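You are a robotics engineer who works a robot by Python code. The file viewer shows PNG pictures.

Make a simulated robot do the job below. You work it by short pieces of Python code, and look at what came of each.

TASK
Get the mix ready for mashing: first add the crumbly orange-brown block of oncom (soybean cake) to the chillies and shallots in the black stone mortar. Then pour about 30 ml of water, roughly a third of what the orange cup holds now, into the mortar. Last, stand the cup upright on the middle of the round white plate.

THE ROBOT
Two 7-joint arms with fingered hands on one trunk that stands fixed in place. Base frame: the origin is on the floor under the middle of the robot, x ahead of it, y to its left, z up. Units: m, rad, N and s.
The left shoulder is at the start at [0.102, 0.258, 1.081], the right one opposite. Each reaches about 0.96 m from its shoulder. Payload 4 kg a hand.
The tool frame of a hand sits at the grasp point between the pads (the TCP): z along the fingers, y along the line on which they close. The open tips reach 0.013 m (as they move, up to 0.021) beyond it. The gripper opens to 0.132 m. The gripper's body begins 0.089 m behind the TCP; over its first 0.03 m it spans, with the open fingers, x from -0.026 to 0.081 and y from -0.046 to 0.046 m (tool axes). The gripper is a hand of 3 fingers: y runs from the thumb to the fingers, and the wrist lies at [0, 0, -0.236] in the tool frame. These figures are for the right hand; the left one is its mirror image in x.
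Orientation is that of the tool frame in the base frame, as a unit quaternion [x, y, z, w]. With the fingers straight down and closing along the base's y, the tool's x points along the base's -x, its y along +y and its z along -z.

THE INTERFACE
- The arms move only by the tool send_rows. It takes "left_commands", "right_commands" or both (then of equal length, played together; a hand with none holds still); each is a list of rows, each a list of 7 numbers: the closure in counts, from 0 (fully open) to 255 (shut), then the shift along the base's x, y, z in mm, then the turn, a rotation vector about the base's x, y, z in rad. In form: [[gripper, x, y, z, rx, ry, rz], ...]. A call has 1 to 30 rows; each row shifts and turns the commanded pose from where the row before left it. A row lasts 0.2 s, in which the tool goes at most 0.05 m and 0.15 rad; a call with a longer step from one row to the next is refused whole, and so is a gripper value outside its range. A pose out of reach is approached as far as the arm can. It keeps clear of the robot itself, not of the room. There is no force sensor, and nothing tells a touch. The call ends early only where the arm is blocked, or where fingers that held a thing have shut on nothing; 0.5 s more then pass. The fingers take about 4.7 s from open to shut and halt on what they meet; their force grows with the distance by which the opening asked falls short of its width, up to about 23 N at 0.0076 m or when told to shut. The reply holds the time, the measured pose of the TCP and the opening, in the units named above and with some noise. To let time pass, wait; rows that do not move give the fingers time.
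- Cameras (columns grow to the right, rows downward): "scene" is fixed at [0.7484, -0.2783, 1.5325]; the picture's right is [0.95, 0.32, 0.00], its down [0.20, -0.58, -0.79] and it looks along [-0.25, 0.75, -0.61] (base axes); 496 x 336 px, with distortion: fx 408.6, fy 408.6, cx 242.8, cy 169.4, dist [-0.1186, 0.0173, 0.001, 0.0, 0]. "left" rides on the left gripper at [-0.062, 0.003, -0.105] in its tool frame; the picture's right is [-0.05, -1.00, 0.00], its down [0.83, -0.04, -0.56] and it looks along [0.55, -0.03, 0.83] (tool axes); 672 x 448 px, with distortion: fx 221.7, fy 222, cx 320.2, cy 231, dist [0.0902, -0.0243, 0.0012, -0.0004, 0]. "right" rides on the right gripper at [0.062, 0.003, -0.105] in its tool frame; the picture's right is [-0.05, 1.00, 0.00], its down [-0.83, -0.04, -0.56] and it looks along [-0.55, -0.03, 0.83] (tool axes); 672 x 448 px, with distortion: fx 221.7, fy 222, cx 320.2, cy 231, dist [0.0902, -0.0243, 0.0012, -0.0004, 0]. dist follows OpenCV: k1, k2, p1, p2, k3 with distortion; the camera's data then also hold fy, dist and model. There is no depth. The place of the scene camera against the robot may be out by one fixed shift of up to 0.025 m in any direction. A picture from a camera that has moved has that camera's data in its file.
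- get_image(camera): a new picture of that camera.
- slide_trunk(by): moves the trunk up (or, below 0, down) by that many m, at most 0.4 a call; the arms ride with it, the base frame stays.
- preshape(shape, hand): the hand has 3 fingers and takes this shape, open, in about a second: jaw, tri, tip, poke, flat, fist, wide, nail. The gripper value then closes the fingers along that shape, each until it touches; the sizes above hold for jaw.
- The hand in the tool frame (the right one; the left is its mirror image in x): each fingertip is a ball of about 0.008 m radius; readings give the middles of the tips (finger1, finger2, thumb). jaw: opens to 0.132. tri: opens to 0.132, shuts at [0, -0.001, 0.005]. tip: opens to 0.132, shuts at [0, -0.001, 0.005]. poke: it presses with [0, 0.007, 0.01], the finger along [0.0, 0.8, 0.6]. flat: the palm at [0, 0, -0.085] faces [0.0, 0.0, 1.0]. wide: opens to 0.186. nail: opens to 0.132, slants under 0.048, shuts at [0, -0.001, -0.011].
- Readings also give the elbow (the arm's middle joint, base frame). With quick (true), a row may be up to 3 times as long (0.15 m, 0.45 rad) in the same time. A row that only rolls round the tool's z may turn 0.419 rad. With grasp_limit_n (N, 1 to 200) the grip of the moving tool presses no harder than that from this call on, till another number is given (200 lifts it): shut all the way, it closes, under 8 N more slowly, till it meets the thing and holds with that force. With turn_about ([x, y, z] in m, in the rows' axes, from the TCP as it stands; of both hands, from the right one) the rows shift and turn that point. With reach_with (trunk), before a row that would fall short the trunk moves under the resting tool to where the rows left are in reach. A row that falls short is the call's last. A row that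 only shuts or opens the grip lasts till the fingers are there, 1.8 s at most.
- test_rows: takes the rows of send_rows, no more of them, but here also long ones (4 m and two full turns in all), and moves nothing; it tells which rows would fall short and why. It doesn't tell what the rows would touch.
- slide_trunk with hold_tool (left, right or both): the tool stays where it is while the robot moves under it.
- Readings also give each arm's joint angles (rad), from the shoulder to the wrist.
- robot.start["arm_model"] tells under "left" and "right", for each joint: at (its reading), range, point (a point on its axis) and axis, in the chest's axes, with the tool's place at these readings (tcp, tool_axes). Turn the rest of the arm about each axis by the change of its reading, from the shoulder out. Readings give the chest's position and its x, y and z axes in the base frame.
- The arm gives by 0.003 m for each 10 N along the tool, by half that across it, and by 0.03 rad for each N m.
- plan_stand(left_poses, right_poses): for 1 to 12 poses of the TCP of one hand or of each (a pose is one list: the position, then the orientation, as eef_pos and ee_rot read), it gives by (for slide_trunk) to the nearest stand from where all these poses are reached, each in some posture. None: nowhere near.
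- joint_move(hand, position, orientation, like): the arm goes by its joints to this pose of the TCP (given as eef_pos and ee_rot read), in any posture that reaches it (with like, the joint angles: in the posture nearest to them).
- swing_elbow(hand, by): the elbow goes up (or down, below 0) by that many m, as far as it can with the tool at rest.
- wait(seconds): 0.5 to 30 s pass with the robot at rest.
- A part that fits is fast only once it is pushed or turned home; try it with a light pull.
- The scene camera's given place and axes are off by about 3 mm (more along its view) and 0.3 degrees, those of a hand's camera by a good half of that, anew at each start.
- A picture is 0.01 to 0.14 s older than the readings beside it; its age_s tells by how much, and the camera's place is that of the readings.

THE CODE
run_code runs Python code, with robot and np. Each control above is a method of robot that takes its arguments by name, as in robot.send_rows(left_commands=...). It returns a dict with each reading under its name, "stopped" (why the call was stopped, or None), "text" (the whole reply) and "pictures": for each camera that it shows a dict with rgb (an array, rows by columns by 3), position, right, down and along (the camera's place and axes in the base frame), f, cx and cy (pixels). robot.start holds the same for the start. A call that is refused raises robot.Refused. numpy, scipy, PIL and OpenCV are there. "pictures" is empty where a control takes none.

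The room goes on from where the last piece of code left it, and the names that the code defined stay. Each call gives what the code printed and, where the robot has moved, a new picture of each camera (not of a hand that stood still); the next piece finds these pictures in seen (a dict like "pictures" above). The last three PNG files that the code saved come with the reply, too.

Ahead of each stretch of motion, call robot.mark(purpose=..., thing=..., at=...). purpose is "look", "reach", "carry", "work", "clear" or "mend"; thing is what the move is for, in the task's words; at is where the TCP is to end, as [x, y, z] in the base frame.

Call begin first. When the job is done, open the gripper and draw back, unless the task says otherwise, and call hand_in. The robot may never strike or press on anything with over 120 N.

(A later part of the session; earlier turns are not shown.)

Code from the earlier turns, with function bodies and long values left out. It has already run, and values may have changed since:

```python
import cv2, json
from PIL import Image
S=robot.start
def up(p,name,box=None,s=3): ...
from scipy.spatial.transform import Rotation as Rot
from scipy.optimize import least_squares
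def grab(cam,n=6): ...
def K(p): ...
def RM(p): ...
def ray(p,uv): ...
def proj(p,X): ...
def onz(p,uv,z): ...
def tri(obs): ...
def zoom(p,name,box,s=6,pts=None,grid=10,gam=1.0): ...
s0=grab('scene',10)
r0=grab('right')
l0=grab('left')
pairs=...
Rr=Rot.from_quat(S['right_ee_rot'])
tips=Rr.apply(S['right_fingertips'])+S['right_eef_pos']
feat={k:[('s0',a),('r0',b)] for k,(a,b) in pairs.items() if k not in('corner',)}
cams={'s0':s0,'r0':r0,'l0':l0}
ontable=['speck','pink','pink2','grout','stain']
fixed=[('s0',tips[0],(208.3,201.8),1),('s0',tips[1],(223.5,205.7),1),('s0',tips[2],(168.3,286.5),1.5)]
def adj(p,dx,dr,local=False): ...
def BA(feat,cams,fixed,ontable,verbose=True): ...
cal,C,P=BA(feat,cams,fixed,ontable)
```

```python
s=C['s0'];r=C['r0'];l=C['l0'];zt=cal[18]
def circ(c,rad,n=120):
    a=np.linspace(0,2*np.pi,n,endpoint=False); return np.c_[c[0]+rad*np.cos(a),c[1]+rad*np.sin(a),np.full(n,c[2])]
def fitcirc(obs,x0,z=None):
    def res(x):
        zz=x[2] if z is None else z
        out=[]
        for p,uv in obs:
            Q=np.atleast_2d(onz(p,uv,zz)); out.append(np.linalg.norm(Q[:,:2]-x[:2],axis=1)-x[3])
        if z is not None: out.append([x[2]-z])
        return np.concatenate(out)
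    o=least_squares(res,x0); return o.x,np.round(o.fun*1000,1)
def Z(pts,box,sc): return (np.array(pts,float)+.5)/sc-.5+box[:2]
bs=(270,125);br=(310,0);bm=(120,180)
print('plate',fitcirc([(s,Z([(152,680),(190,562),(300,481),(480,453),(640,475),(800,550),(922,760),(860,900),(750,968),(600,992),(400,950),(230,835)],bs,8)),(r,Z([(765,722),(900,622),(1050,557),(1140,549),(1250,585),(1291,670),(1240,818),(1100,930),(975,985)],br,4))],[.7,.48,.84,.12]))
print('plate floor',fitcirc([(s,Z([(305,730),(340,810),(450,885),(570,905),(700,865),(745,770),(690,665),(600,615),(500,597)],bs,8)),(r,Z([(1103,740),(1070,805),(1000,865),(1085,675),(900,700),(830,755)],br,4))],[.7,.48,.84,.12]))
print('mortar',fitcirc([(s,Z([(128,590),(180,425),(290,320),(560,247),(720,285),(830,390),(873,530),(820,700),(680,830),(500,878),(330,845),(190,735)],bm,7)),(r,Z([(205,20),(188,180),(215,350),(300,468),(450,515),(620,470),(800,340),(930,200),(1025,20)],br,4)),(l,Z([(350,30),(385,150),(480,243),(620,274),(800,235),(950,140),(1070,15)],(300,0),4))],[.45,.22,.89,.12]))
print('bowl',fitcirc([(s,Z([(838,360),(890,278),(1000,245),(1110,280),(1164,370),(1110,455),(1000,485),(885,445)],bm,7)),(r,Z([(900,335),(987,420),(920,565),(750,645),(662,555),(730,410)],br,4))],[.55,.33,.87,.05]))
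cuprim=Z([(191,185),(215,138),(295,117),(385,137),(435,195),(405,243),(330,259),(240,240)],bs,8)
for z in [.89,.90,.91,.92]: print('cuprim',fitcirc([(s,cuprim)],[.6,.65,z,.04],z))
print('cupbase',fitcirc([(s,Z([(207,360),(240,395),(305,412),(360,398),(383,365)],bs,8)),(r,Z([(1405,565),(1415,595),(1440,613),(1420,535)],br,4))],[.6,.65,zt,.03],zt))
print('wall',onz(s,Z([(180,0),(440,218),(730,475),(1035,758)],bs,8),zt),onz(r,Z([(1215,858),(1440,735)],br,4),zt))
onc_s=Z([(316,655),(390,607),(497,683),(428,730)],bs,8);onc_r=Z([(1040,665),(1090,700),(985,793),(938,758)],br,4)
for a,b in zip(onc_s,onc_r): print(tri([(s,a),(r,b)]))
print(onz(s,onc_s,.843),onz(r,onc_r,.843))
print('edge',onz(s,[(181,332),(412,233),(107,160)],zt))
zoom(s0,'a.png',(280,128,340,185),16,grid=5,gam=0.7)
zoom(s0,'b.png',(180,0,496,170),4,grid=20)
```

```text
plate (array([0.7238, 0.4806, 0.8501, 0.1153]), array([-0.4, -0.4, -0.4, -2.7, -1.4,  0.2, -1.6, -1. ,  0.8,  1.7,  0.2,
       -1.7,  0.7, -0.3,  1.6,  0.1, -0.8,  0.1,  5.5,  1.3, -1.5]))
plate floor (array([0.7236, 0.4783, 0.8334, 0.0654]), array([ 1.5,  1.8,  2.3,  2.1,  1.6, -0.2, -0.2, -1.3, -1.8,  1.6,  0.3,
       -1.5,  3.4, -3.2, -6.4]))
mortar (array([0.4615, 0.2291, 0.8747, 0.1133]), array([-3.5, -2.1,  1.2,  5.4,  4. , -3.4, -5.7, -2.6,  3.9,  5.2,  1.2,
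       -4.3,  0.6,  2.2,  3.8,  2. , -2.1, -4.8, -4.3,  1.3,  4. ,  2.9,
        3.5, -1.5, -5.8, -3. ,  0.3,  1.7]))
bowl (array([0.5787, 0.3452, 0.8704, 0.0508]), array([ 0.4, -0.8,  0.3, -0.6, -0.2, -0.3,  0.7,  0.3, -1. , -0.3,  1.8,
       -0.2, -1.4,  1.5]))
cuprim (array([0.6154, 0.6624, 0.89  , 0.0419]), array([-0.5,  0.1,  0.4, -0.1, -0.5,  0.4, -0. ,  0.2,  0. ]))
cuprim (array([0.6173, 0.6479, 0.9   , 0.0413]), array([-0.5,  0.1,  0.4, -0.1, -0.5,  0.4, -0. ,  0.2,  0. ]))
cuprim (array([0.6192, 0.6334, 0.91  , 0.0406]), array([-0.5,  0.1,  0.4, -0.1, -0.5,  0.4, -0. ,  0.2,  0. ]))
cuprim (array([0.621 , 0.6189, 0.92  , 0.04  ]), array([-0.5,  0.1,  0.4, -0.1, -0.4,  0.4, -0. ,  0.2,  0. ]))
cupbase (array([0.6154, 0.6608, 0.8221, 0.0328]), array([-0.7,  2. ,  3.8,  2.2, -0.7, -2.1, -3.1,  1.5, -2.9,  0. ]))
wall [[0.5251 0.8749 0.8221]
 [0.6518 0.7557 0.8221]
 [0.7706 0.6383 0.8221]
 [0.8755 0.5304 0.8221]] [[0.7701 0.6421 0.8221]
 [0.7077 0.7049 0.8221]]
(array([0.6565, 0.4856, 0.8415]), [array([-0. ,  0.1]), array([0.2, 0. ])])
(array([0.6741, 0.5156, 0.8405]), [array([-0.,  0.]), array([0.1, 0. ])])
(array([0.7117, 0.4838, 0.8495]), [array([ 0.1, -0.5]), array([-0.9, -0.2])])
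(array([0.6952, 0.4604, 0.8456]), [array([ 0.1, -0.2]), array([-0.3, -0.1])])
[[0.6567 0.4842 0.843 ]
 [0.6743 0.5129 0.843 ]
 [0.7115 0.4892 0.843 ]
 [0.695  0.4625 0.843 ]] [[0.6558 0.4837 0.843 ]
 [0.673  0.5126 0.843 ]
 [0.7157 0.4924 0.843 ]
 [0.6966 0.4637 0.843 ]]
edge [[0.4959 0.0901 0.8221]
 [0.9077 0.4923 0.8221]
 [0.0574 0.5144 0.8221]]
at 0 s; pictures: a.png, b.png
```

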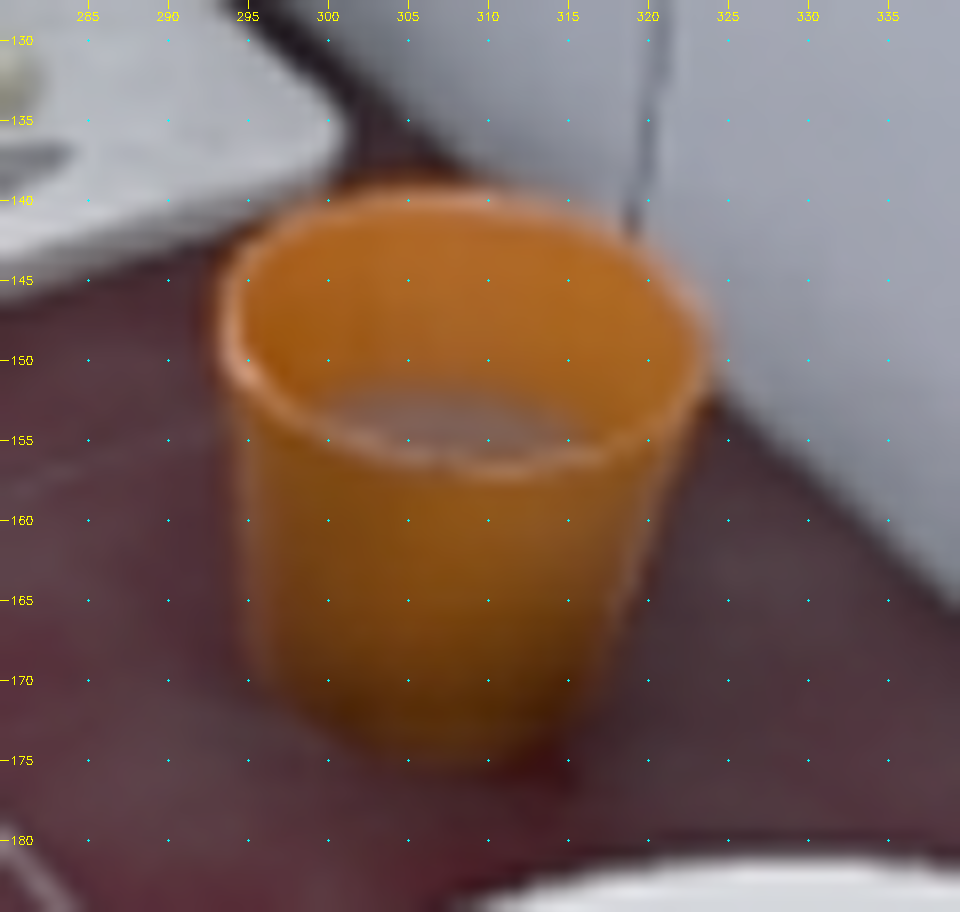

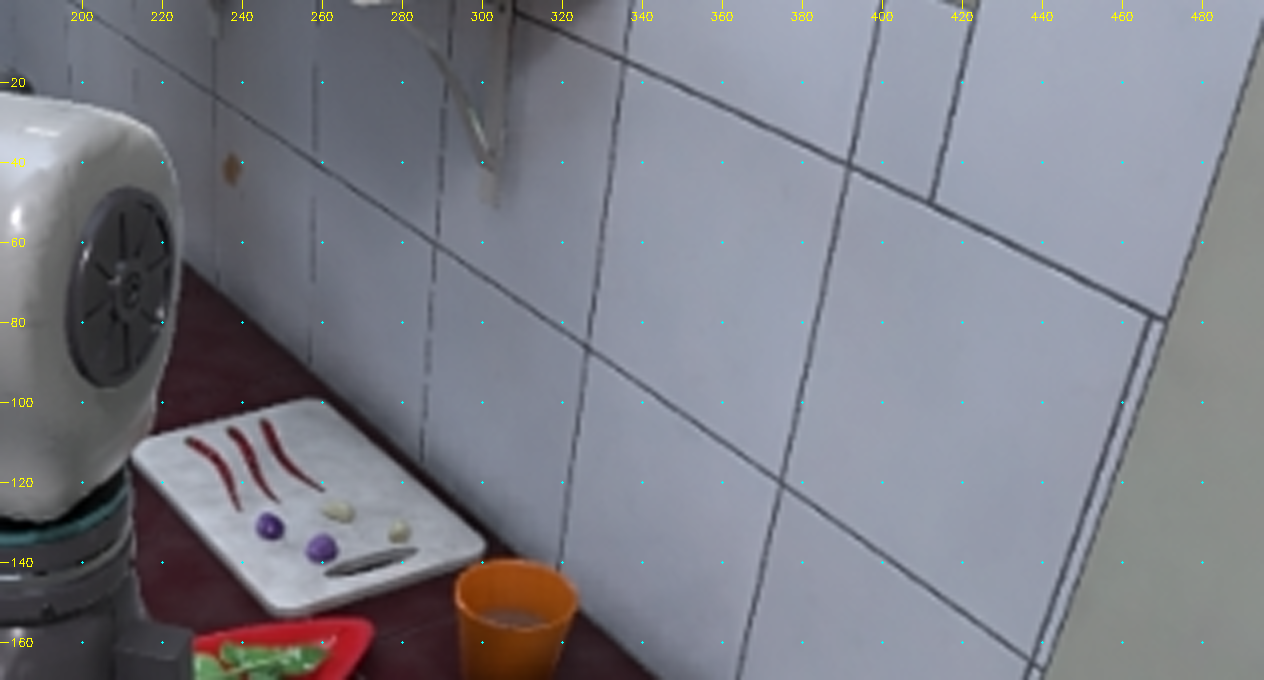

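```python
def onplane(p,uv,n,d0):
    d=ray(p,uv);t=(d0-np.dot(n,p['position']))/np.dot(n,d);return p['position']+t*d
nw=np.array([.702,.712,0]);dw=np.dot(nw,[.7706,.6383,0])
print('bracket',onplane(s,(302,50),nw,dw),onplane(s,(305,0),nw,dw),onplane(s,(422,0),nw,dw))
def ori(head,inc):
    # heading (deg) of the fingers, inclination below the horizontal (deg); 90 = straight down
    return Rot.from_euler('z',head,degrees=True)*Rot.from_euler('y',-(90-inc),degrees=True)*Rot.from_quat([0,1,0,0])
cmd={'left':[np.array(S['left_eef_pos']),Rot.from_quat(S['left_ee_rot'])],'right':[np.array(S['right_eef_pos']),Rot.from_quat(S['right_ee_rot'])]}
def ease(n): 
    t=np.arange(1,n+1)/n; return (1-np.cos(np.pi*t))/2
def bez(P,u):
    P=[np.array(p,float) for p in P]
    while len(P)>1: P=[a*(1-u)+b*u for a,b in zip(P[:-1],P[1:])]
    return P[0]
def path(hand,pts,R1,n,start=None):
    p0,R0=start or cmd[hand]; rv=(R1*R0.inv()).as_rotvec()
    return [(bez([p0]+list(pts),u),Rot.from_rotvec(rv*u)*R0) for u in ease(n)]
def rows(hand,poses,g,start=None):
    p0,R0=start or cmd[hand];out=[]
    gs=g if hasattr(g,'__len__') else [g]*len(poses)
    for (p,R),gg in zip(poses,gs):
        out.append([float(gg)]+list(map(float,(p-p0)*1000))+list(map(float,(R*R0.inv()).as_rotvec())));p0,R0=p,R
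    return out
def mx(rw): a=np.array(rw);return np.linalg.norm(a[:,1:4],axis=1).max(),np.linalg.norm(a[:,4:],axis=1).max()
PL=path('left',[(0.55,0.47,1.12),(0.682,0.487,0.935)],ori(-30,90),17)
PR=path('right',[(0.47,-0.15,1.11)],cmd['right'][1],17)
rl=rows('left',PL,140);rr=rows('right',PR,0);print(mx(rl),mx(rr))
print(robot.test_rows(left_commands=rl,right_commands=rr)['text'])
pose=lambda p,R:list(map(float,p))+list(map(float,R.as_quat()))
seq=[((0.682,0.487,0.935),ori(-30,90)),((0.685,0.488,0.85),ori(-30,90)),((0.6,0.38,0.97),ori(-30,90)),((0.46,0.23,0.91),ori(-30,90)),((0.48,0.35,1.0),ori(0,60)),((0.55,0.59,0.92),ori(40,30)),((0.617,0.655,0.87),ori(40,30)),((0.58,0.55,0.98),ori(20,30)),((0.44,0.28,0.96),ori(-40,50)),((0.44,0.26,0.96),ori(-40,95)),((0.55,0.38,0.98),ori(-10,30)),((0.724,0.48,0.88),ori(20,30))]
print(robot.test_rows(left_commands=rows('left',[(np.array(p),R) for p,R in seq],0))['text'])
print(robot.plan_stand(left_poses=[pose(*a) for a in seq])['text'])
```

```text
bracket [0.5379 0.8677 1.0815] [0.5343 0.8712 1.223 ] [0.8096 0.5998 1.3215]
(np.float64(43.2601557335372), np.float64(0.0483119443901967)) (np.float64(21.55123826223113), np.float64(0.0))
every row is in reach
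left fingertips at the last pose, as now bent (base frame): [[0.727, 0.543, 0.932], [0.706, 0.555, 0.932], [0.642, 0.42, 0.933]]
right fingertips at the last pose, as now bent (base frame): [[0.457, -0.078, 1.107], [0.481, -0.078, 1.107], [0.469, -0.227, 1.108]]
every row is in reach
left fingertips at the last pose, as now bent (base frame): [[0.706, 0.551, 0.889], [0.695, 0.546, 0.869], [0.75, 0.408, 0.879]]
by: -0.1
at 0 s; pictures: scene
```

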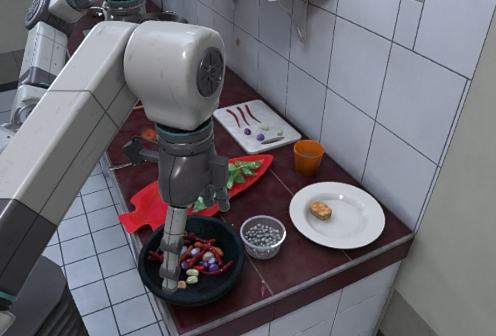

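```python
def go(L=None,gL=None,Rr=None,gR=0,**kw):
    a={}
    if L is not None: a['left_commands']=rows('left',L,gL)
    if Rr is not None: a['right_commands']=rows('right',Rr,gR)
    o=robot.send_rows(**a,**kw)
    if L is not None: cmd['left']=[np.array(L[-1][0]),L[-1][1]]
    if Rr is not None: cmd['right']=[np.array(Rr[-1][0]),Rr[-1][1]]
    return o
def rep(o):
    print('stopped',o['stopped'],'t',o['clock'],'pos',o['left_eef_pos'],'err mm',np.round((o['left_eef_pos']-cmd['left'][0])*1000,1),'rot err deg',np.round(np.degrees((Rot.from_quat(o['left_ee_rot'])*cmd['left'][1].inv()).as_rotvec()),2),'open',o['left_opening'])
    print('tips',o['left_fingertips'],'q',o['left_joint angles'],'elbow',o['left_elbow'],'chest',o['chest position'])
robot.mark(purpose='reach',thing='block of oncom',at=[0.682,0.487,0.935])
o=go(PL,140,PR,0);print(o['text']);rep(o)
```

```text
clock: 4.5
left_eef_pos: [0.6811, 0.4863, 0.9353]
left_ee_rot: [0.26, 0.966, -0.001, -0.001]
left_opening: 0.0591
left_shape: jaw
left_fingertips: [[-0.0126, 0.0381, 0.0044], [0.0117, 0.0384, 0.0048], [-0.0001, -0.0385, 0.0036]]
left_joint angles: [-0.524, 2.384, 0.337, 1.073, -0.782, 1.347, -2.217]
left_elbow: [0.3044, 0.4838, 1.2377]
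right_eef_pos: [0.468, -0.1527, 1.1117]
right_ee_rot: [-0.001, 1.0, -0.001, -0.001]
right_opening: 0.132
right_shape: jaw
right_fingertips: [[0.0116, 0.0741, 0.005], [-0.012, 0.0747, 0.0047], [-0.0004, -0.0748, 0.0035]]
right_joint angles: [2.456, 0.812, -1.424, 2.073, 2.238, -1.85, -0.182]
right_elbow: [0.3103, -0.4818, 1.2298]
left joints allow a turn about the tool's z of: [0.873, -5.236]
right joints allow a turn about the tool's z of: [3.316, -2.793]
trunk travel left (down, up): [-0.129, 0.332]
chest position: [0.0691, 0.0011, 1.0925]
chest axes: [[0.9594, -0.0002, -0.2821], [0.0, 1.0, -0.0008], [0.2821, 0.0008, 0.9594]]
stopped None t 4.5 pos [0.6811, 0.4863, 0.9353] err mm [-0.9 -0.7  0.3] rot err deg [-0.08  0.14 -0.13] open 0.0591
tips [[-0.0126, 0.0381, 0.0044], [0.0117, 0.0384, 0.0048], [-0.0001, -0.0385, 0.0036]] q [-0.524, 2.384, 0.337, 1.073, -0.782, 1.347, -2.217] elbow [0.3044, 0.4838, 1.2377] chest [0.0691, 0.0011, 1.0925]
at 5 s; pictures: scene, right, left
```

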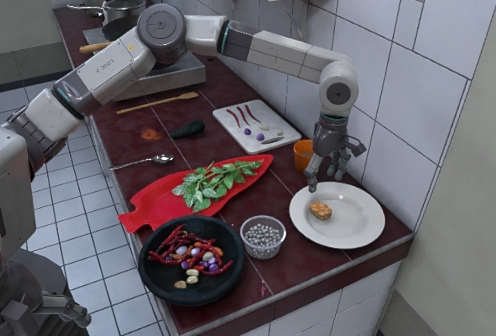

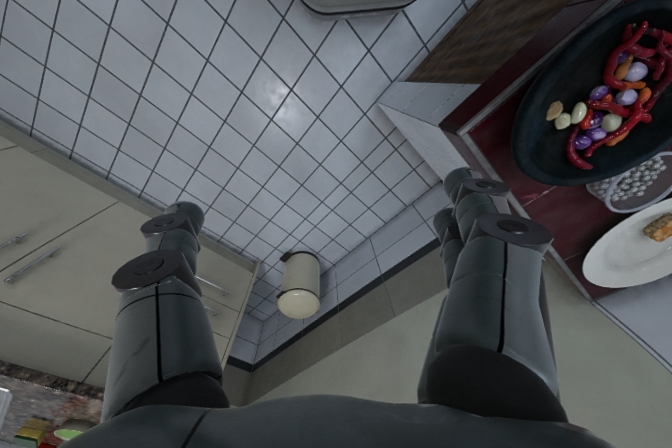

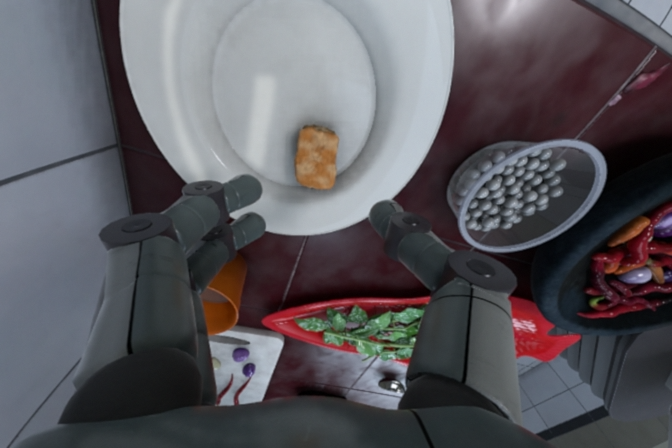

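```python
o1=o
s1=grab('scene',10);l1=grab('left');r1=grab('right')
zoom(l1,'a.png',(100,0,470,260),4,grid=20)
zoom(l1,'b.png',(430,0,672,340),4,grid=20,gam=0.7)
zoom(l1,'c.png',(180,220,400,410),6,grid=20,gam=0.7)
```

```text
at 5 s; pictures: a.png, b.png, c.png
```

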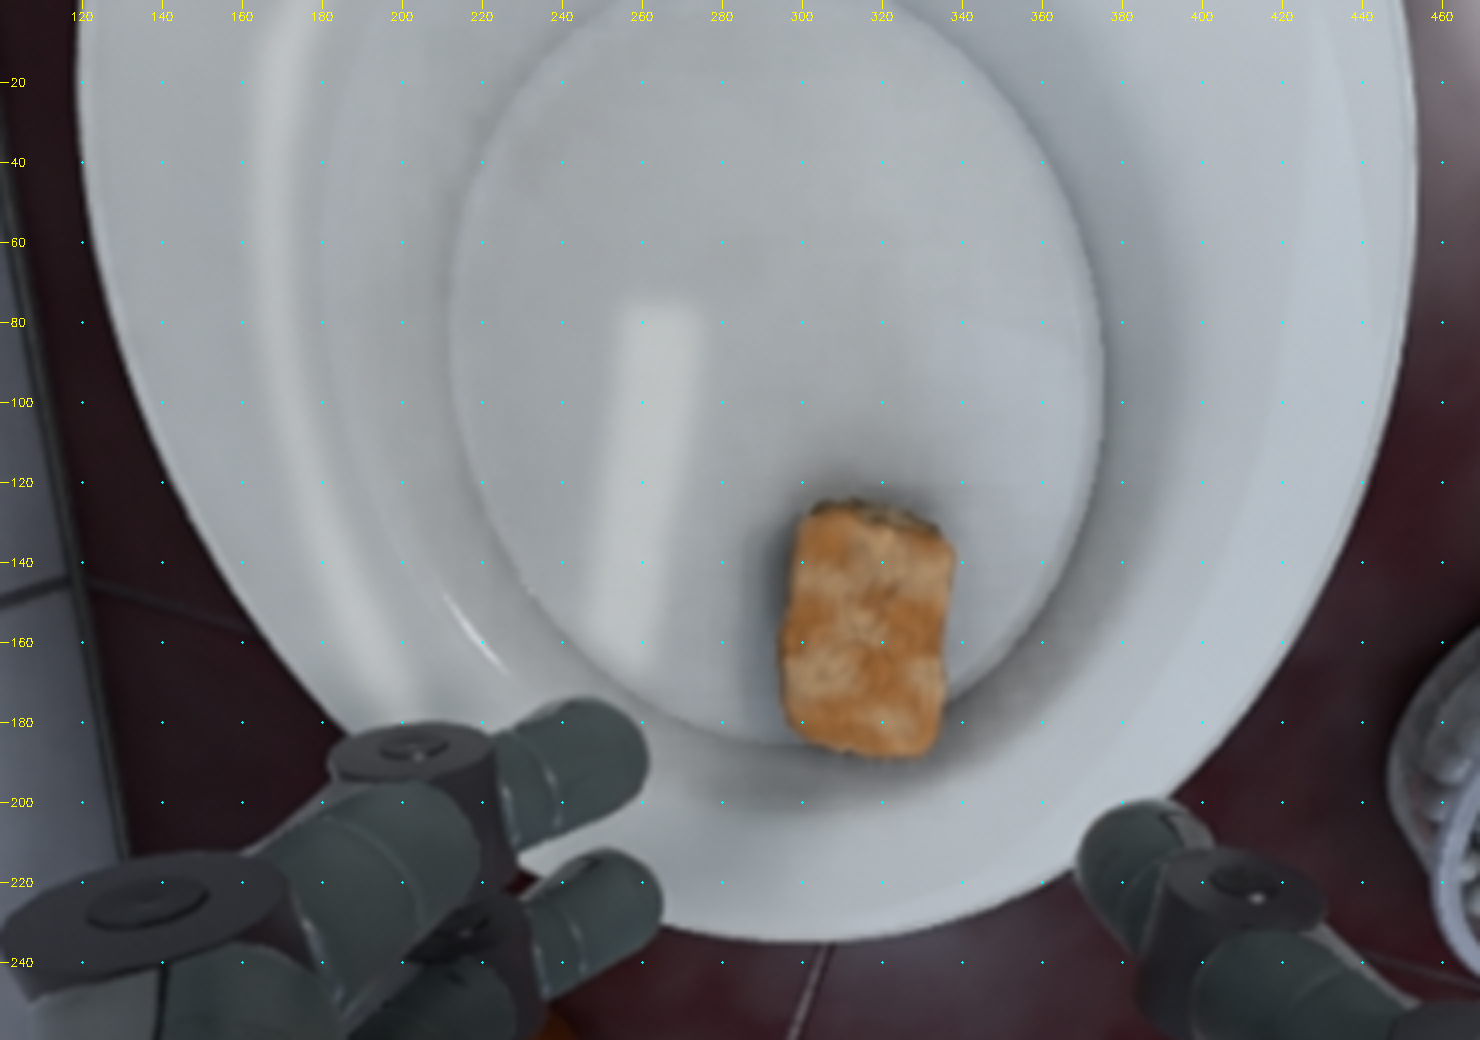

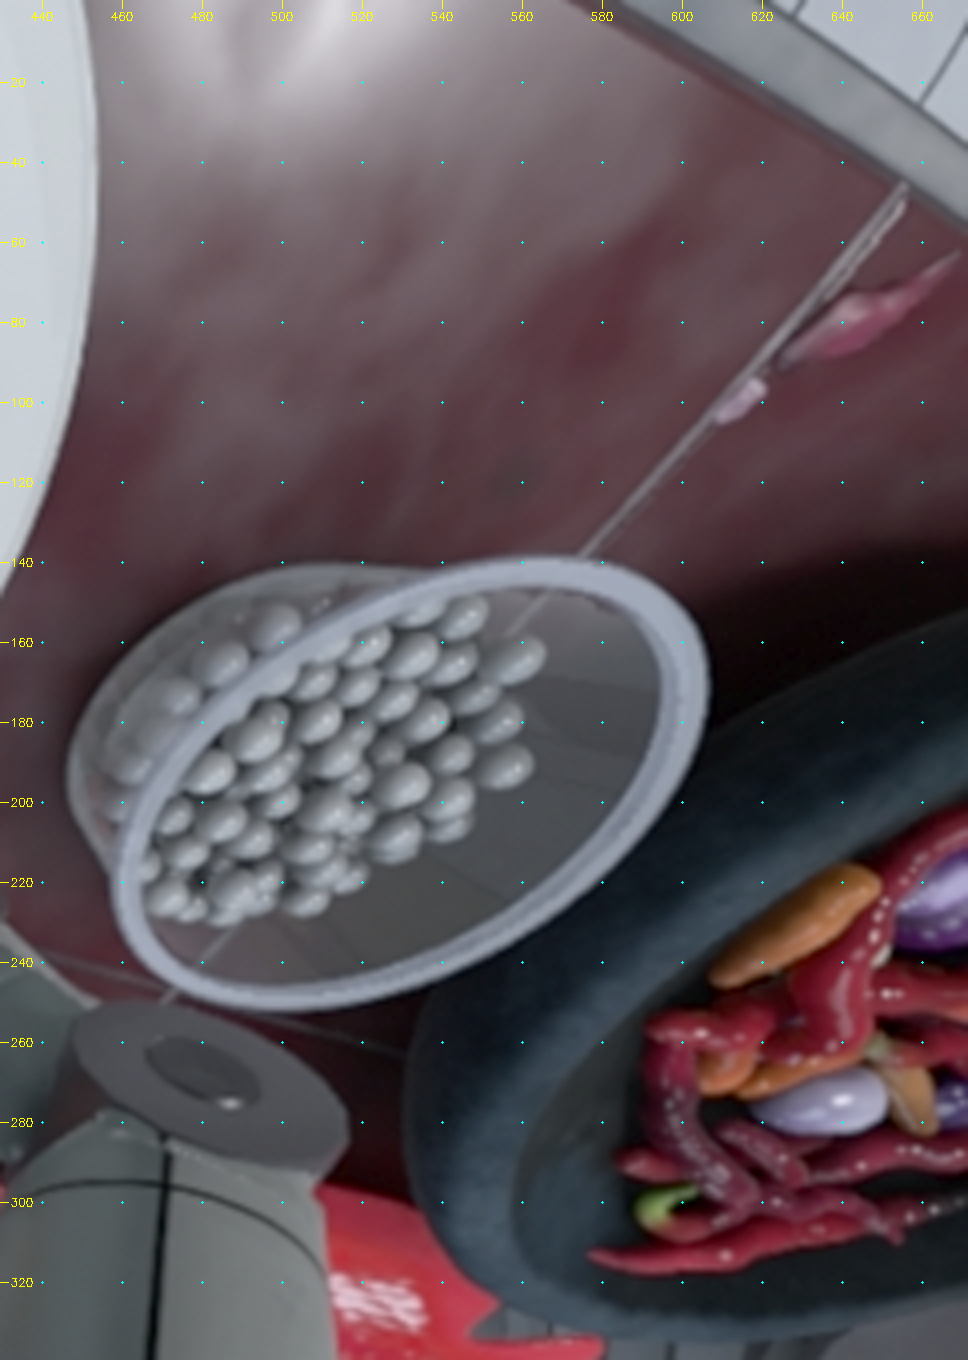

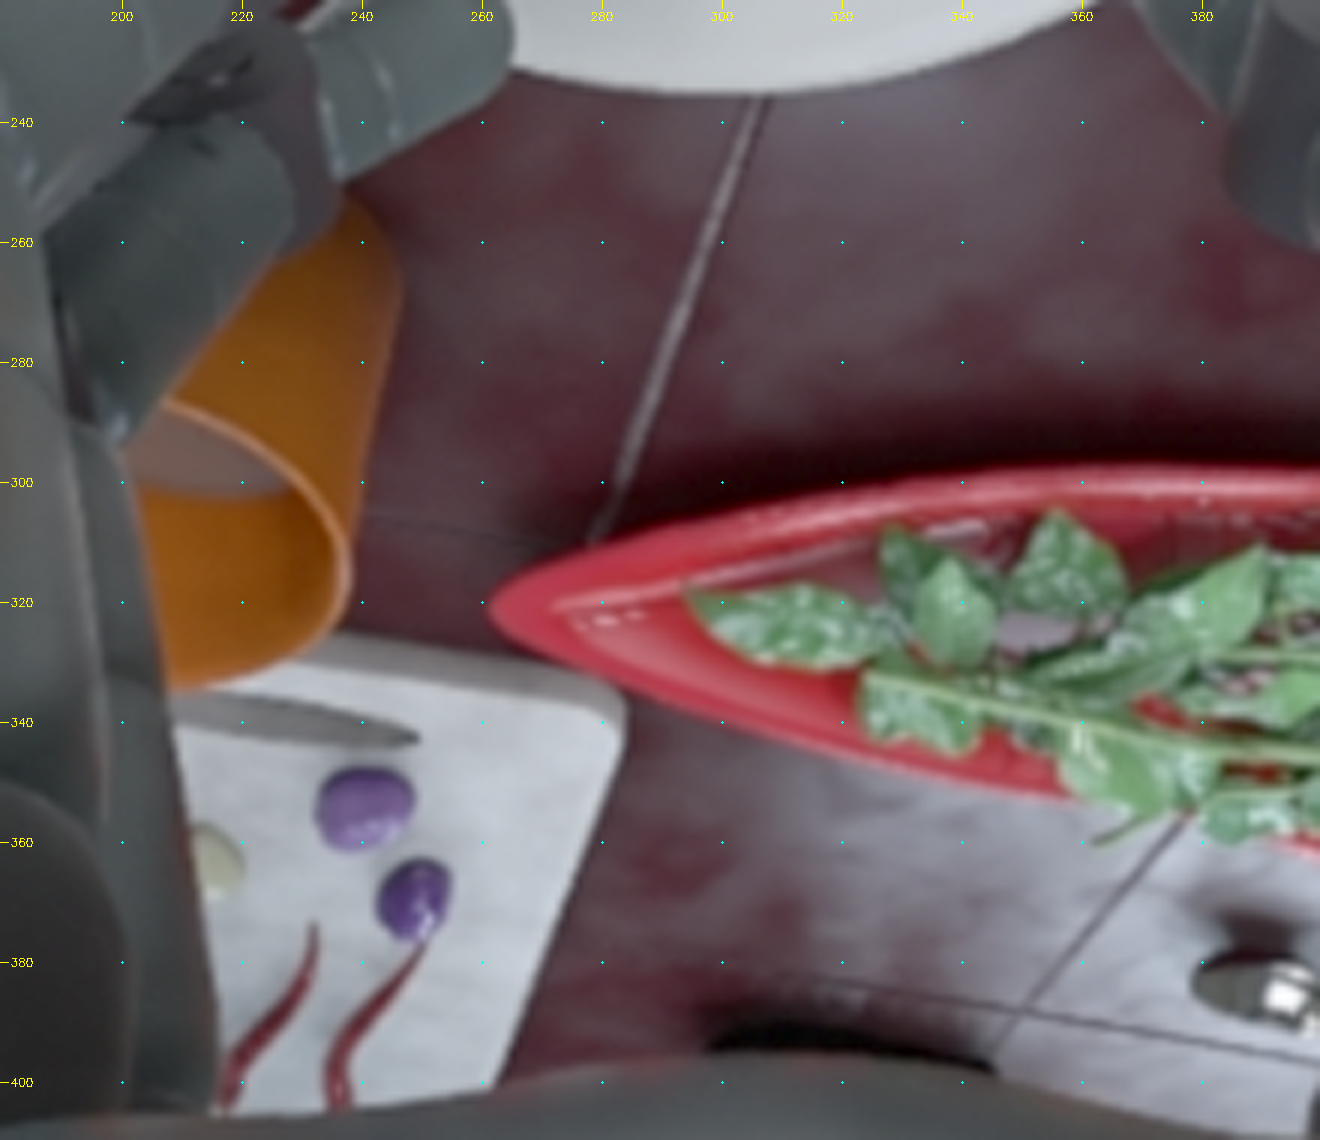

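```python
cams['l1']=l1
feat['pink2'].append(('l1',(614.8,99.6)));feat['pink'].append(('l1',(643,80)));feat['grout'].append(('l1',(656,46.5)))
feat['onc'].append(('l1',(316.5,159.5)))
feat['shA']=[('s0',(260.2,136.8)),('l1',(240.3,354.2))];feat['shB']=[('s0',(247.2,131.2)),('l1',(248.7,369.5))]
feat['slot']=[('s0',(261,143)),('l1',(250,342.8))];feat['chC']=[('s0',(249.3,125)),('l1',(232.2,373.7))]
feat['fishnose']=[('s0',(273.3,157)),('l1',(261,321))]
feat['cross']=[('l0',(185.5,150)),('l1',(350.3,388))];ontable.append('cross')
R1=Rot.from_quat(o1['left_ee_rot']);tl=R1.apply(o1['left_fingertips'])+o1['left_eef_pos']
print(proj(l1,tl),proj(s,tl))
cal,C,P=BA(feat,cams,fixed,ontable)
s=C['s0'];r=C['r0'];l=C['l0'];L1=C['l1'];zt=cal[18]
bl=(100,0)
print('plate',fitcirc([(s,Z([(152,680),(190,562),(300,481),(480,453),(640,475),(800,550),(922,760),(860,900),(750,968),(600,992),(400,950),(230,835)],bs,8)),(r,Z([(765,722),(900,622),(1050,557),(1140,549),(1250,585),(1291,670),(1100,930),(975,985)],br,4)),(L1,Z([(76,70),(110,330),(255,630),(660,927),(810,942),(1070,868),(1170,795),(1418,190)],bl,4))],[.7,.48,.84,.12]))
print('plate floor',fitcirc([(s,Z([(305,730),(340,810),(450,885),(570,905),(700,865),(745,770),(690,665),(600,615),(500,597)],bs,8)),(r,Z([(1103,740),(1070,805),(1000,865),(1085,675)],br,4)),(L1,Z([(450,320),(530,595),(750,742),(960,697),(1104,380),(1030,130),(890,0),(600,0)],bl,4))],[.7,.48,.84,.12]))
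bc=(180,220)
print('cuprim',fitcirc([(s,cuprim),(L1,Z([(165,397),(270,445),(335,510),(352,575),(310,650),(240,682),(172,691)],bc,6))],[.6,.65,.9,.04]))
print('cupbase',fitcirc([(s,Z([(207,360),(240,395),(305,412),(360,398),(383,365)],bs,8)),(r,Z([(1405,565),(1415,595),(1440,613),(1420,535)],br,4)),(L1,Z([(350,197),(385,230),(402,280)],bc,6))],[.6,.65,zt,.03],zt))
onc_l=Z([(935,762),(778,740),(800,503),(960,540)],bl,4)
for a,b,c in zip(onc_s,onc_r,onc_l): print(tri([(s,a),(r,b),(L1,c)]))
print(onz(L1,Z([(952,555),(943,650),(943,720),(800,530),(783,630),(783,710)],bl,4),P['onc'][2]))
print('onc bottom',tri([(s,Z([(422,763)],bs,8)[0]),(r,Z([(914,748)],br,4)[0])]))
```

```text
[[247.349  191.1586]
 [252.5971 229.4425]
 [387.0002 218.8881]] [[338.1433 175.8302]
 [330.0874 171.0686]
 [312.5767 187.02  ]]
[-0.0124  0.0195 -0.0061 -0.0002  0.0005  0.0006  0.0009  0.0009  0.0006
 -0.0011 -0.0011  0.0041  0.0001  0.0013 -0.0001 -0.0017  0.0013 -0.0012
  0.82  ] [0.0021 0.0022 0.0028 0.0026 0.003  0.0028 0.0014 0.0015 0.0015 0.0029
 0.0026 0.0045 0.0014 0.0015 0.0013 0.0024 0.0029 0.0024 0.0017]
speck [0.492  0.3884 0.8201] [array([0.1, 0. ]), array([-0. , -0.1])]
pink [0.6144 0.234  0.8201] [array([0.1, 0.2]), array([ 0.2, -0.2]), array([ 0. , -0.1])]
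pink2 [0.6081 0.2524 0.8202] [array([-0.1,  0.1]), array([-0. ,  0.1]), array([-0., -0.])]
grout [0.6361 0.2278 0.82  ] [array([-0.4,  0.1]), array([ 0.4, -0.2]), array([ 0. , -0.2])]
gar1 [0.4811 0.1823 0.8606] [array([-0.1,  0. ]), array([0.1, 0.1])]
gar2 [0.4732 0.2015 0.8575] [array([ 0.1, -0. ]), array([-0.1, -0. ])]
sh [0.5119 0.2202 0.866 ] [array([ 0., -0.]), array([-0., -0.])]
chtip [0.5442 0.2405 0.8748] [array([-0.4,  0.4]), array([0.3, 0.2])]
onc [0.6853 0.4863 0.8438] [array([0., 0.]), array([-0.6,  0.6]), array([-0.1,  0.6])]
spoonend [0.0824 0.4855 0.8181] [array([-0.2, -0.1]), array([-0. , -0.2])]
chA [0.3742 0.7856 0.8356] [array([-0.,  0.]), array([-0., -0.])]
chB [0.294  0.8836 0.8313] [array([ 0.1, -0.1]), array([0., 0.])]
tail1 [0.2273 0.3079 0.8375] [array([-0.1, -0. ]), array([-0. , -0.1])]
tail2 [0.286  0.2695 0.8419] [array([1. , 0.1]), array([0.2, 0.4])]
stain [0.106  0.6742 0.8201] [array([-0.1,  0.2]), array([-0.1, -0. ])]
chend [0.3798 0.1999 0.8866] [array([0.1, 0. ]), array([0., 0.])]
shA [0.4531 0.7514 0.8368] [array([ 0. , -0.2]), array([ 0. , -0.1])]
shB [0.4053 0.7694 0.8366] [array([ 0. , -0.2]), array([ 0.1, -0.1])]
slot [0.4628 0.7273 0.8298] [array([-0. ,  0.3]), array([-0.1,  0.1])]
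chC [0.3974 0.815  0.83  ] [array([-0. ,  0.1]), array([-0.,  0.])]
fishnose [0.5181 0.663  0.8437] [array([-0. , -2.2]), array([ 0.1, -0.3])]
cross [0.2114 0.6515 0.8197] [array([-0.1, -0.1]), array([0.2, 0.3])]
[-0.2743  0.4079]
[-0.0178 -0.343 ]
[ 1.3114 -1.8671]
plate (array([0.7253, 0.4852, 0.8453, 0.1157]), array([ 0.9,  1.1,  1.3, -1.2, -0.1,  1. , -1.5, -1.2,  0.6,  1.6,  0.4,
       -1. ,  1.4, -0.4,  0.9, -0.9, -1.8, -0.5,  2.7,  0.6, -1.8, -0.5,
        0.4,  1. , -0.4, -0.7, -0.5, -1.3]))
plate floor (array([0.7244, 0.4858, 0.8246, 0.0671]), array([ 0.5,  0.1,  0.2, -0.1,  0.1, -0.7,  0.3, -0.4, -0.9, -0.4,  0.6,
        0.9, -0.7, -0.7,  0.7,  0.2,  0.4, -0.3, -0.3, -0.3,  0.7]))
cuprim (array([0.6161, 0.6613, 0.8911, 0.042 ]), array([-0.5,  0. ,  0.4, -0.1, -0.4,  0.4,  0. ,  0.3, -0.2,  0.1, -0. ,
       -0.3,  0.1,  0.2, -0.2]))
cupbase (array([0.6162, 0.6638, 0.82  , 0.0333]), array([-0.4,  2.1,  3.4,  1.5, -1.6, -1.1, -2.1,  2.1, -2.2, -1. , -0.2,
       -0.4,  0. ]))
(array([0.6558, 0.4837, 0.8438]), [array([-0.6, -0.3]), array([ 1.3, -0.3]), array([-0., -3.])])
(array([0.6746, 0.5157, 0.8402]), [array([-0.1,  0. ]), array([ 0.9, -0.2]), array([ 0.1, -1.1])])
(array([0.714 , 0.4855, 0.847 ]), [array([ 0.7, -0.1]), array([-0.7, -0. ]), array([0.8, 2.3])])
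(array([0.6956, 0.4597, 0.8457]), [array([-0.1, -0.1]), array([ 0.1, -0.1]), array([-0.1, -0.8])])
[[0.6927 0.4626 0.8438]
 [0.6761 0.4723 0.8438]
 [0.6616 0.4789 0.8438]
 [0.7111 0.4882 0.8438]
 [0.6957 0.5014 0.8438]
 [0.6804 0.5106 0.8438]]
onc bottom (array([0.696 , 0.4587, 0.8333]), [array([ 0.1, -0.2]), array([-0.4, -0.1])])
at 5 s; pictures: none, as the robot has not moved
```

```python
robot.mark(purpose='reach',thing='block of oncom',at=[0.6868,0.4863,0.8405])
o=go(path('left',[(0.6868,0.4863,0.89),(0.6868,0.4863,0.8405)],ori(-32,90),7),160);rep(o)
la=grab('left',2);zoom(la,'a.png',(170,100,470,320),3,grid=0)
o=robot.send_rows(left_commands=[[255,0,0,0,0,0,0]],grasp_limit_n=3);rep(o);print(o['text'])
```

```text
stopped None t 6.3 pos [0.6847, 0.4834, 0.8419] err mm [-2.1 -2.9  1.4] rot err deg [ 0.08 -0.14  0.31] open 0.0482
tips [[-0.0114, 0.0316, 0.0051], [0.0114, 0.0322, 0.0051], [0.0006, -0.0321, 0.0035]] q [-0.674, 2.368, 0.344, 1.101, -0.784, 1.176, -2.234] elbow [0.3229, 0.4892, 1.1988] chest [0.0692, 0.001, 1.0926]
stopped None t 8.5 pos [0.6838, 0.483, 0.8418] err mm [-3.  -3.3  1.3] rot err deg [0.  0.  0.2] open 0.0333
tips [[-0.012, 0.0245, 0.0057], [0.0128, 0.0262, 0.0047], [0.0005, -0.0237, 0.004]] q [-0.667, 2.367, 0.342, 1.11, -0.789, 1.176, -2.231] elbow [0.3229, 0.4915, 1.2032] chest [0.0693, 0.0012, 1.0925]
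clock: 8.5
left_eef_pos: [0.6838, 0.483, 0.8418]
left_ee_rot: [0.274, 0.962, 0.0, 0.0]
left_opening: 0.0333
left_shape: jaw
left_fingertips: [[-0.012, 0.0245, 0.0057], [0.0128, 0.0262, 0.0047], [0.0005, -0.0237, 0.004]]
left_joint angles: [-0.667, 2.367, 0.342, 1.11, -0.789, 1.176, -2.231]
left_elbow: [0.3229, 0.4915, 1.2032]
right_eef_pos: [0.4682, -0.1526, 1.1115]
right_ee_rot: [-0.001, 1.0, -0.001, -0.001]
right_opening: 0.132
right_shape: jaw
right_fingertips: [[0.0116, 0.0741, 0.005], [-0.012, 0.0747, 0.0047], [-0.0004, -0.0748, 0.0035]]
right_joint angles: [2.456, 0.812, -1.424, 2.073, 2.238, -1.85, -0.182]
right_elbow: [0.3103, -0.4818, 1.2298]
left joints allow a turn about the tool's z of: [0.698, -5.411]
trunk travel left (down, up): [-0.129, 0.332]
chest position: [0.0693, 0.0012, 1.0925]
chest axes: [[0.9593, -0.0002, -0.2823], [0.0, 1.0, -0.0009], [0.2823, 0.0008, 0.9593]]
at 8 s; pictures: scene, left, a.png
```

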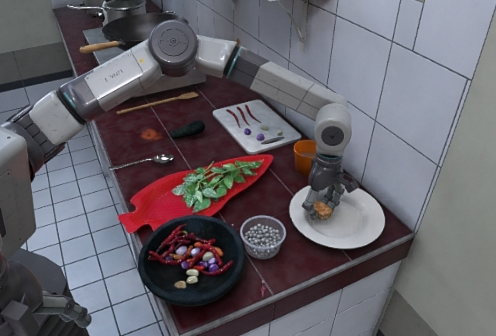

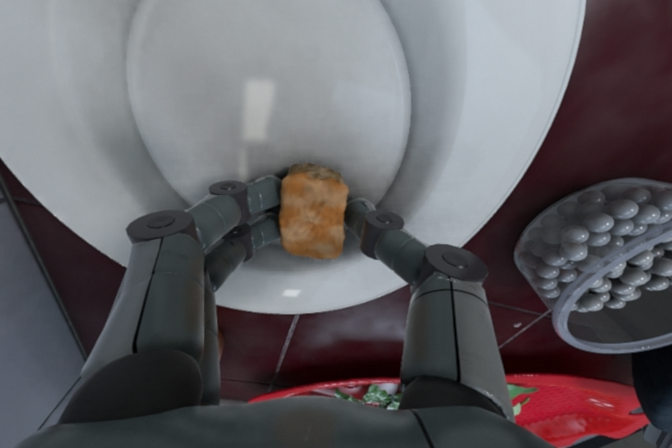

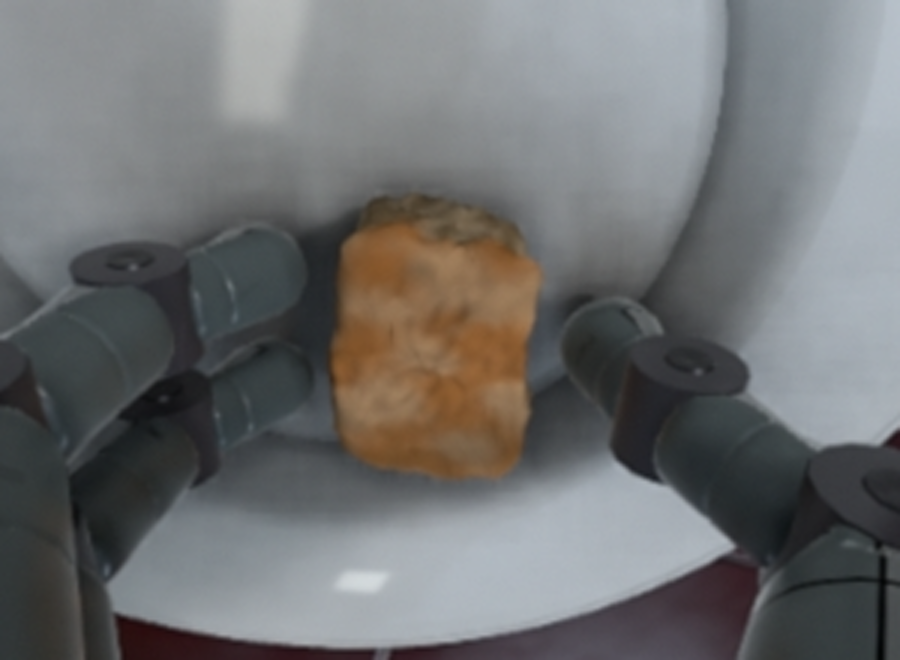

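```python
o2=o
def fix(p,k): return adj(p,*{'s':(cal[0:3],cal[3:6],False),'r':(cal[6:9],cal[9:12],True),'l':(cal[12:15],cal[15:18],True)}[k])
zoom(s1,'a.png',(130,205,255,315),10,gam=0.55)
zoom(r1,'b.png',(500,0,672,200),6,grid=20,gam=0.55)
l2=grab('left')
```

```text
at 8 s; pictures: a.png, b.png
```

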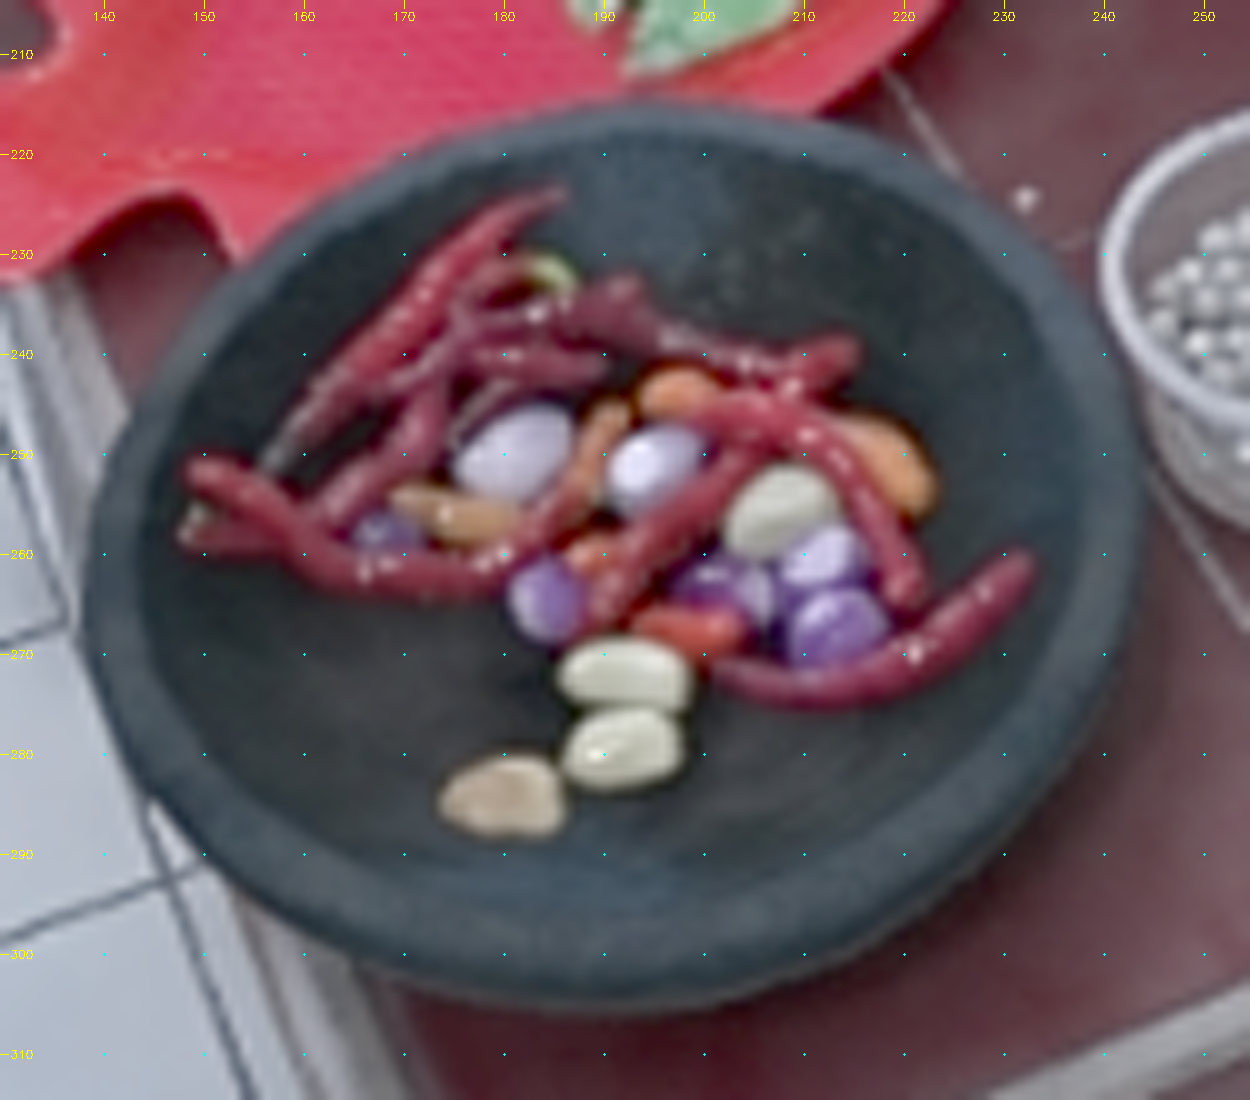

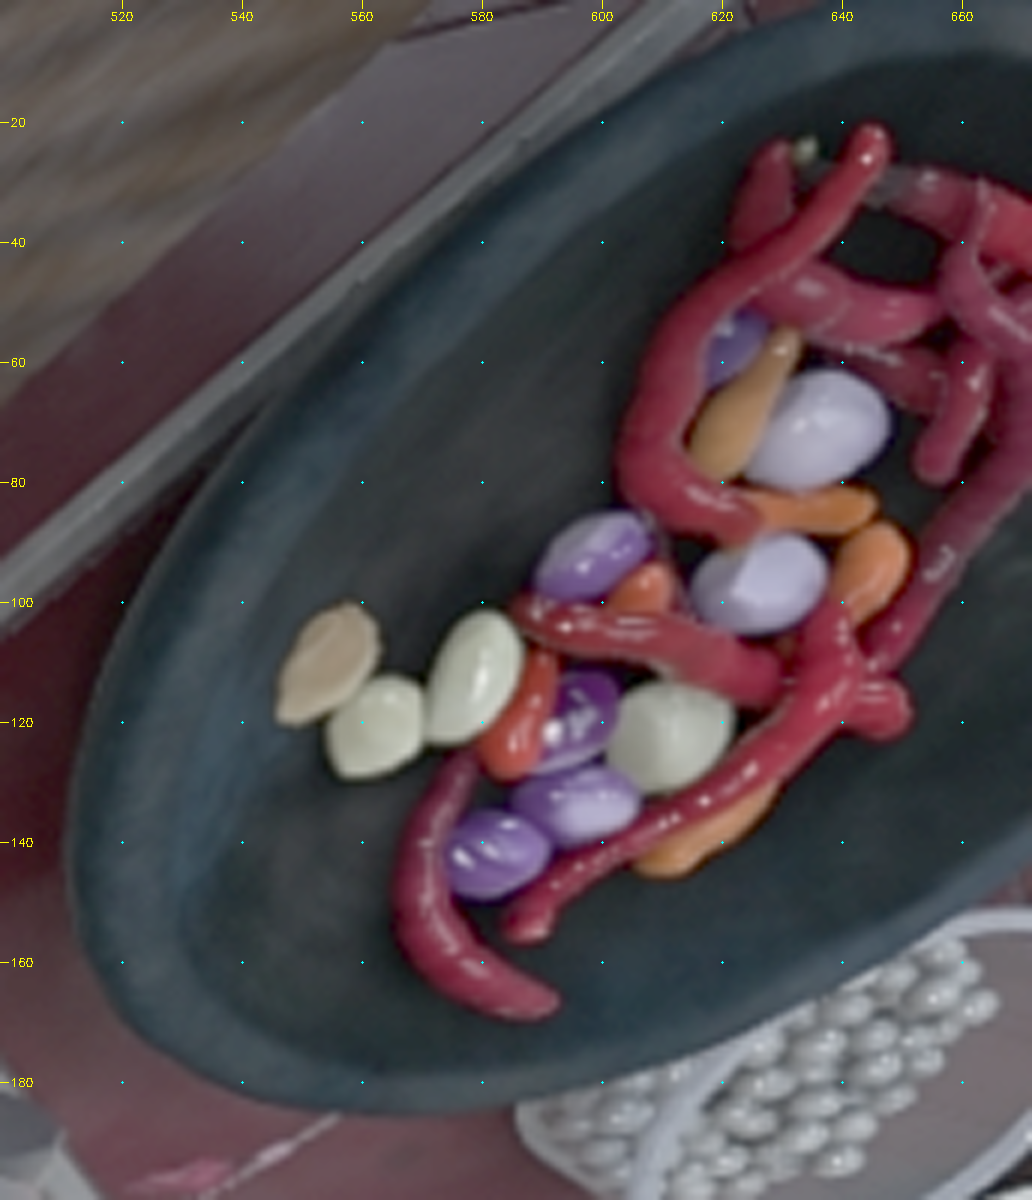

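```python
R1c=fix(r1,'r');b1=(130,205);b2=(500,0)
it={'pale1':((655,468),(760,583),(471.5,18),(634.5,274.5)),'pale2':((513,455),(817,430),None,None),'purple':((548,598),(595,555),(439,13),None),'garbig':((782,512),(670,735),(461,52),None),'orange':((680,392),(872,570),(490.5,15),None),'chmid':((670,530),(660,642),(455,29),None),'chtop':((770,410),(828,680),(480,37),None),'chL':((480,570),(665,475),None,None)}
for k,(a,b,c,d) in it.items():
    ob=[(s,Z([a],b1,10)[0]),(R1c,Z([b],b2,6)[0])]
    if c: ob.append((r,c))
    if d: ob.append((L1,d))
    print(k,tri(ob))
print('inner rim',fitcirc([(s,Z([(135,590),(200,370),(400,200),(650,135),(900,180),(1060,340),(1095,500),(1010,720),(850,850),(400,880),(210,760)],b1,10)),(l,Z([(430,30),(490,165),(640,228),(800,195),(950,100)],(300,0),4)),(r,Z([(232,150),(260,350),(340,445),(450,482),(620,437),(800,290),(960,50)],br,4))],[.45,.22,.89,.1]))
```

```text
pale1 (array([0.4552, 0.2521, 0.8641]), [array([-1.1, -1.8]), array([ 5.7, -1.8]), array([ 2.9, -4. ]), array([  2. , -12.5])])
pale2 (array([0.4287, 0.243 , 0.8622]), [array([0. , 0.1]), array([ 0.4, -0.1])])
purple (array([0.4504, 0.2128, 0.8589]), [array([-0. ,  0.1]), array([0. , 0.1]), array([ 0.1, -0.2])])
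garbig (array([0.4882, 0.2489, 0.8607]), [array([ 0.2, -0.1]), array([-0.3,  0.2]), array([-0. , -0.5])])
orange (array([0.456 , 0.2714, 0.8623]), [array([ 0.4, -0. ]), array([0. , 0.3]), array([-0.1, -1.4])])
chmid (array([0.4675, 0.2352, 0.8612]), [array([-0.4,  0.3]), array([ 0.8, -0.5]), array([0.1, 1.3])])
chtop (array([0.4771, 0.2651, 0.87  ]), [array([-0.9,  0.3]), array([-1.5,  0.8]), array([1.9, 0.2])])
chL (array([0.4358, 0.2121, 0.8644]), [array([-0.1, -0.4]), array([-1. ,  0.3])])
inner rim (array([0.4622, 0.2264, 0.8816, 0.0994]), array([-1.2, -2. ,  0.7,  4.1,  5.1, -0.3, -2. , -0.3,  1.8,  0.2, -0.4,
        1.2,  1.6, -2.3, -2.1, -0.5,  1.3,  3.5,  1.5, -0.5, -3.9, -5.4,
       -0.1]))
at 8 s; pictures: none, as the robot has not moved
```

```python
def sync(o): cmd['left']=[np.array(o['left_eef_pos']),Rot.from_quat(o['left_ee_rot'])]
sync(o2)
PL=path('left',[(0.684,0.483,0.99),(0.464,0.229,1.0),(0.464,0.229,0.897)],ori(-32,90),17)
rl=rows('left',PL,255);print(mx(rl),np.array([p for p,_ in PL]))
t=robot.test_rows(left_commands=rl)['text'];print(t)
if t.startswith('every'):
    robot.mark(purpose='carry',thing='block of oncom',at=[0.464,0.229,0.885])
    o=go(PL,255);rep(o)
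```

```text
(np.float64(46.58579768362064), np.float64(0.00032791632266885126)) [[0.6838 0.4829 0.8456]
 [0.6831 0.4822 0.8563]
 [0.6803 0.4789 0.8728]
 [0.6736 0.4712 0.8928]
 [0.6613 0.4569 0.914 ]
 [0.6426 0.4353 0.9337]
 [0.618  0.4068 0.9498]
 [0.5891 0.3735 0.9605]
 [0.5588 0.3385 0.9651]
 [0.53   0.3052 0.9633]
 [0.5053 0.2767 0.9561]
 [0.4866 0.2551 0.9448]
 [0.4743 0.2408 0.9315]
 [0.4675 0.2331 0.9182]
 [0.4647 0.2298 0.907 ]
 [0.464  0.2291 0.8996]
 [0.464  0.229  0.897 ]]
every row is in reach
left fingertips at the last pose, as now bent (base frame): [[0.489, 0.244, 0.892], [0.469, 0.258, 0.892], [0.452, 0.209, 0.893]]
stopped None t 12.3 pos [0.4657, 0.2286, 0.8973] err mm [ 1.7 -0.4  0.3] rot err deg [-0.33  0.09 -0.3 ] open 0.0333
tips [[-0.012, 0.0245, 0.0057], [0.0128, 0.0262, 0.0047], [0.0005, -0.0237, 0.004]] q [-0.199, 2.332, 0.445, 2.108, -1.044, 1.115, -1.367] elbow [0.2426, 0.4961, 1.2888] chest [0.0675, 0.0, 1.0913]
at 12 s; pictures: scene, left
```

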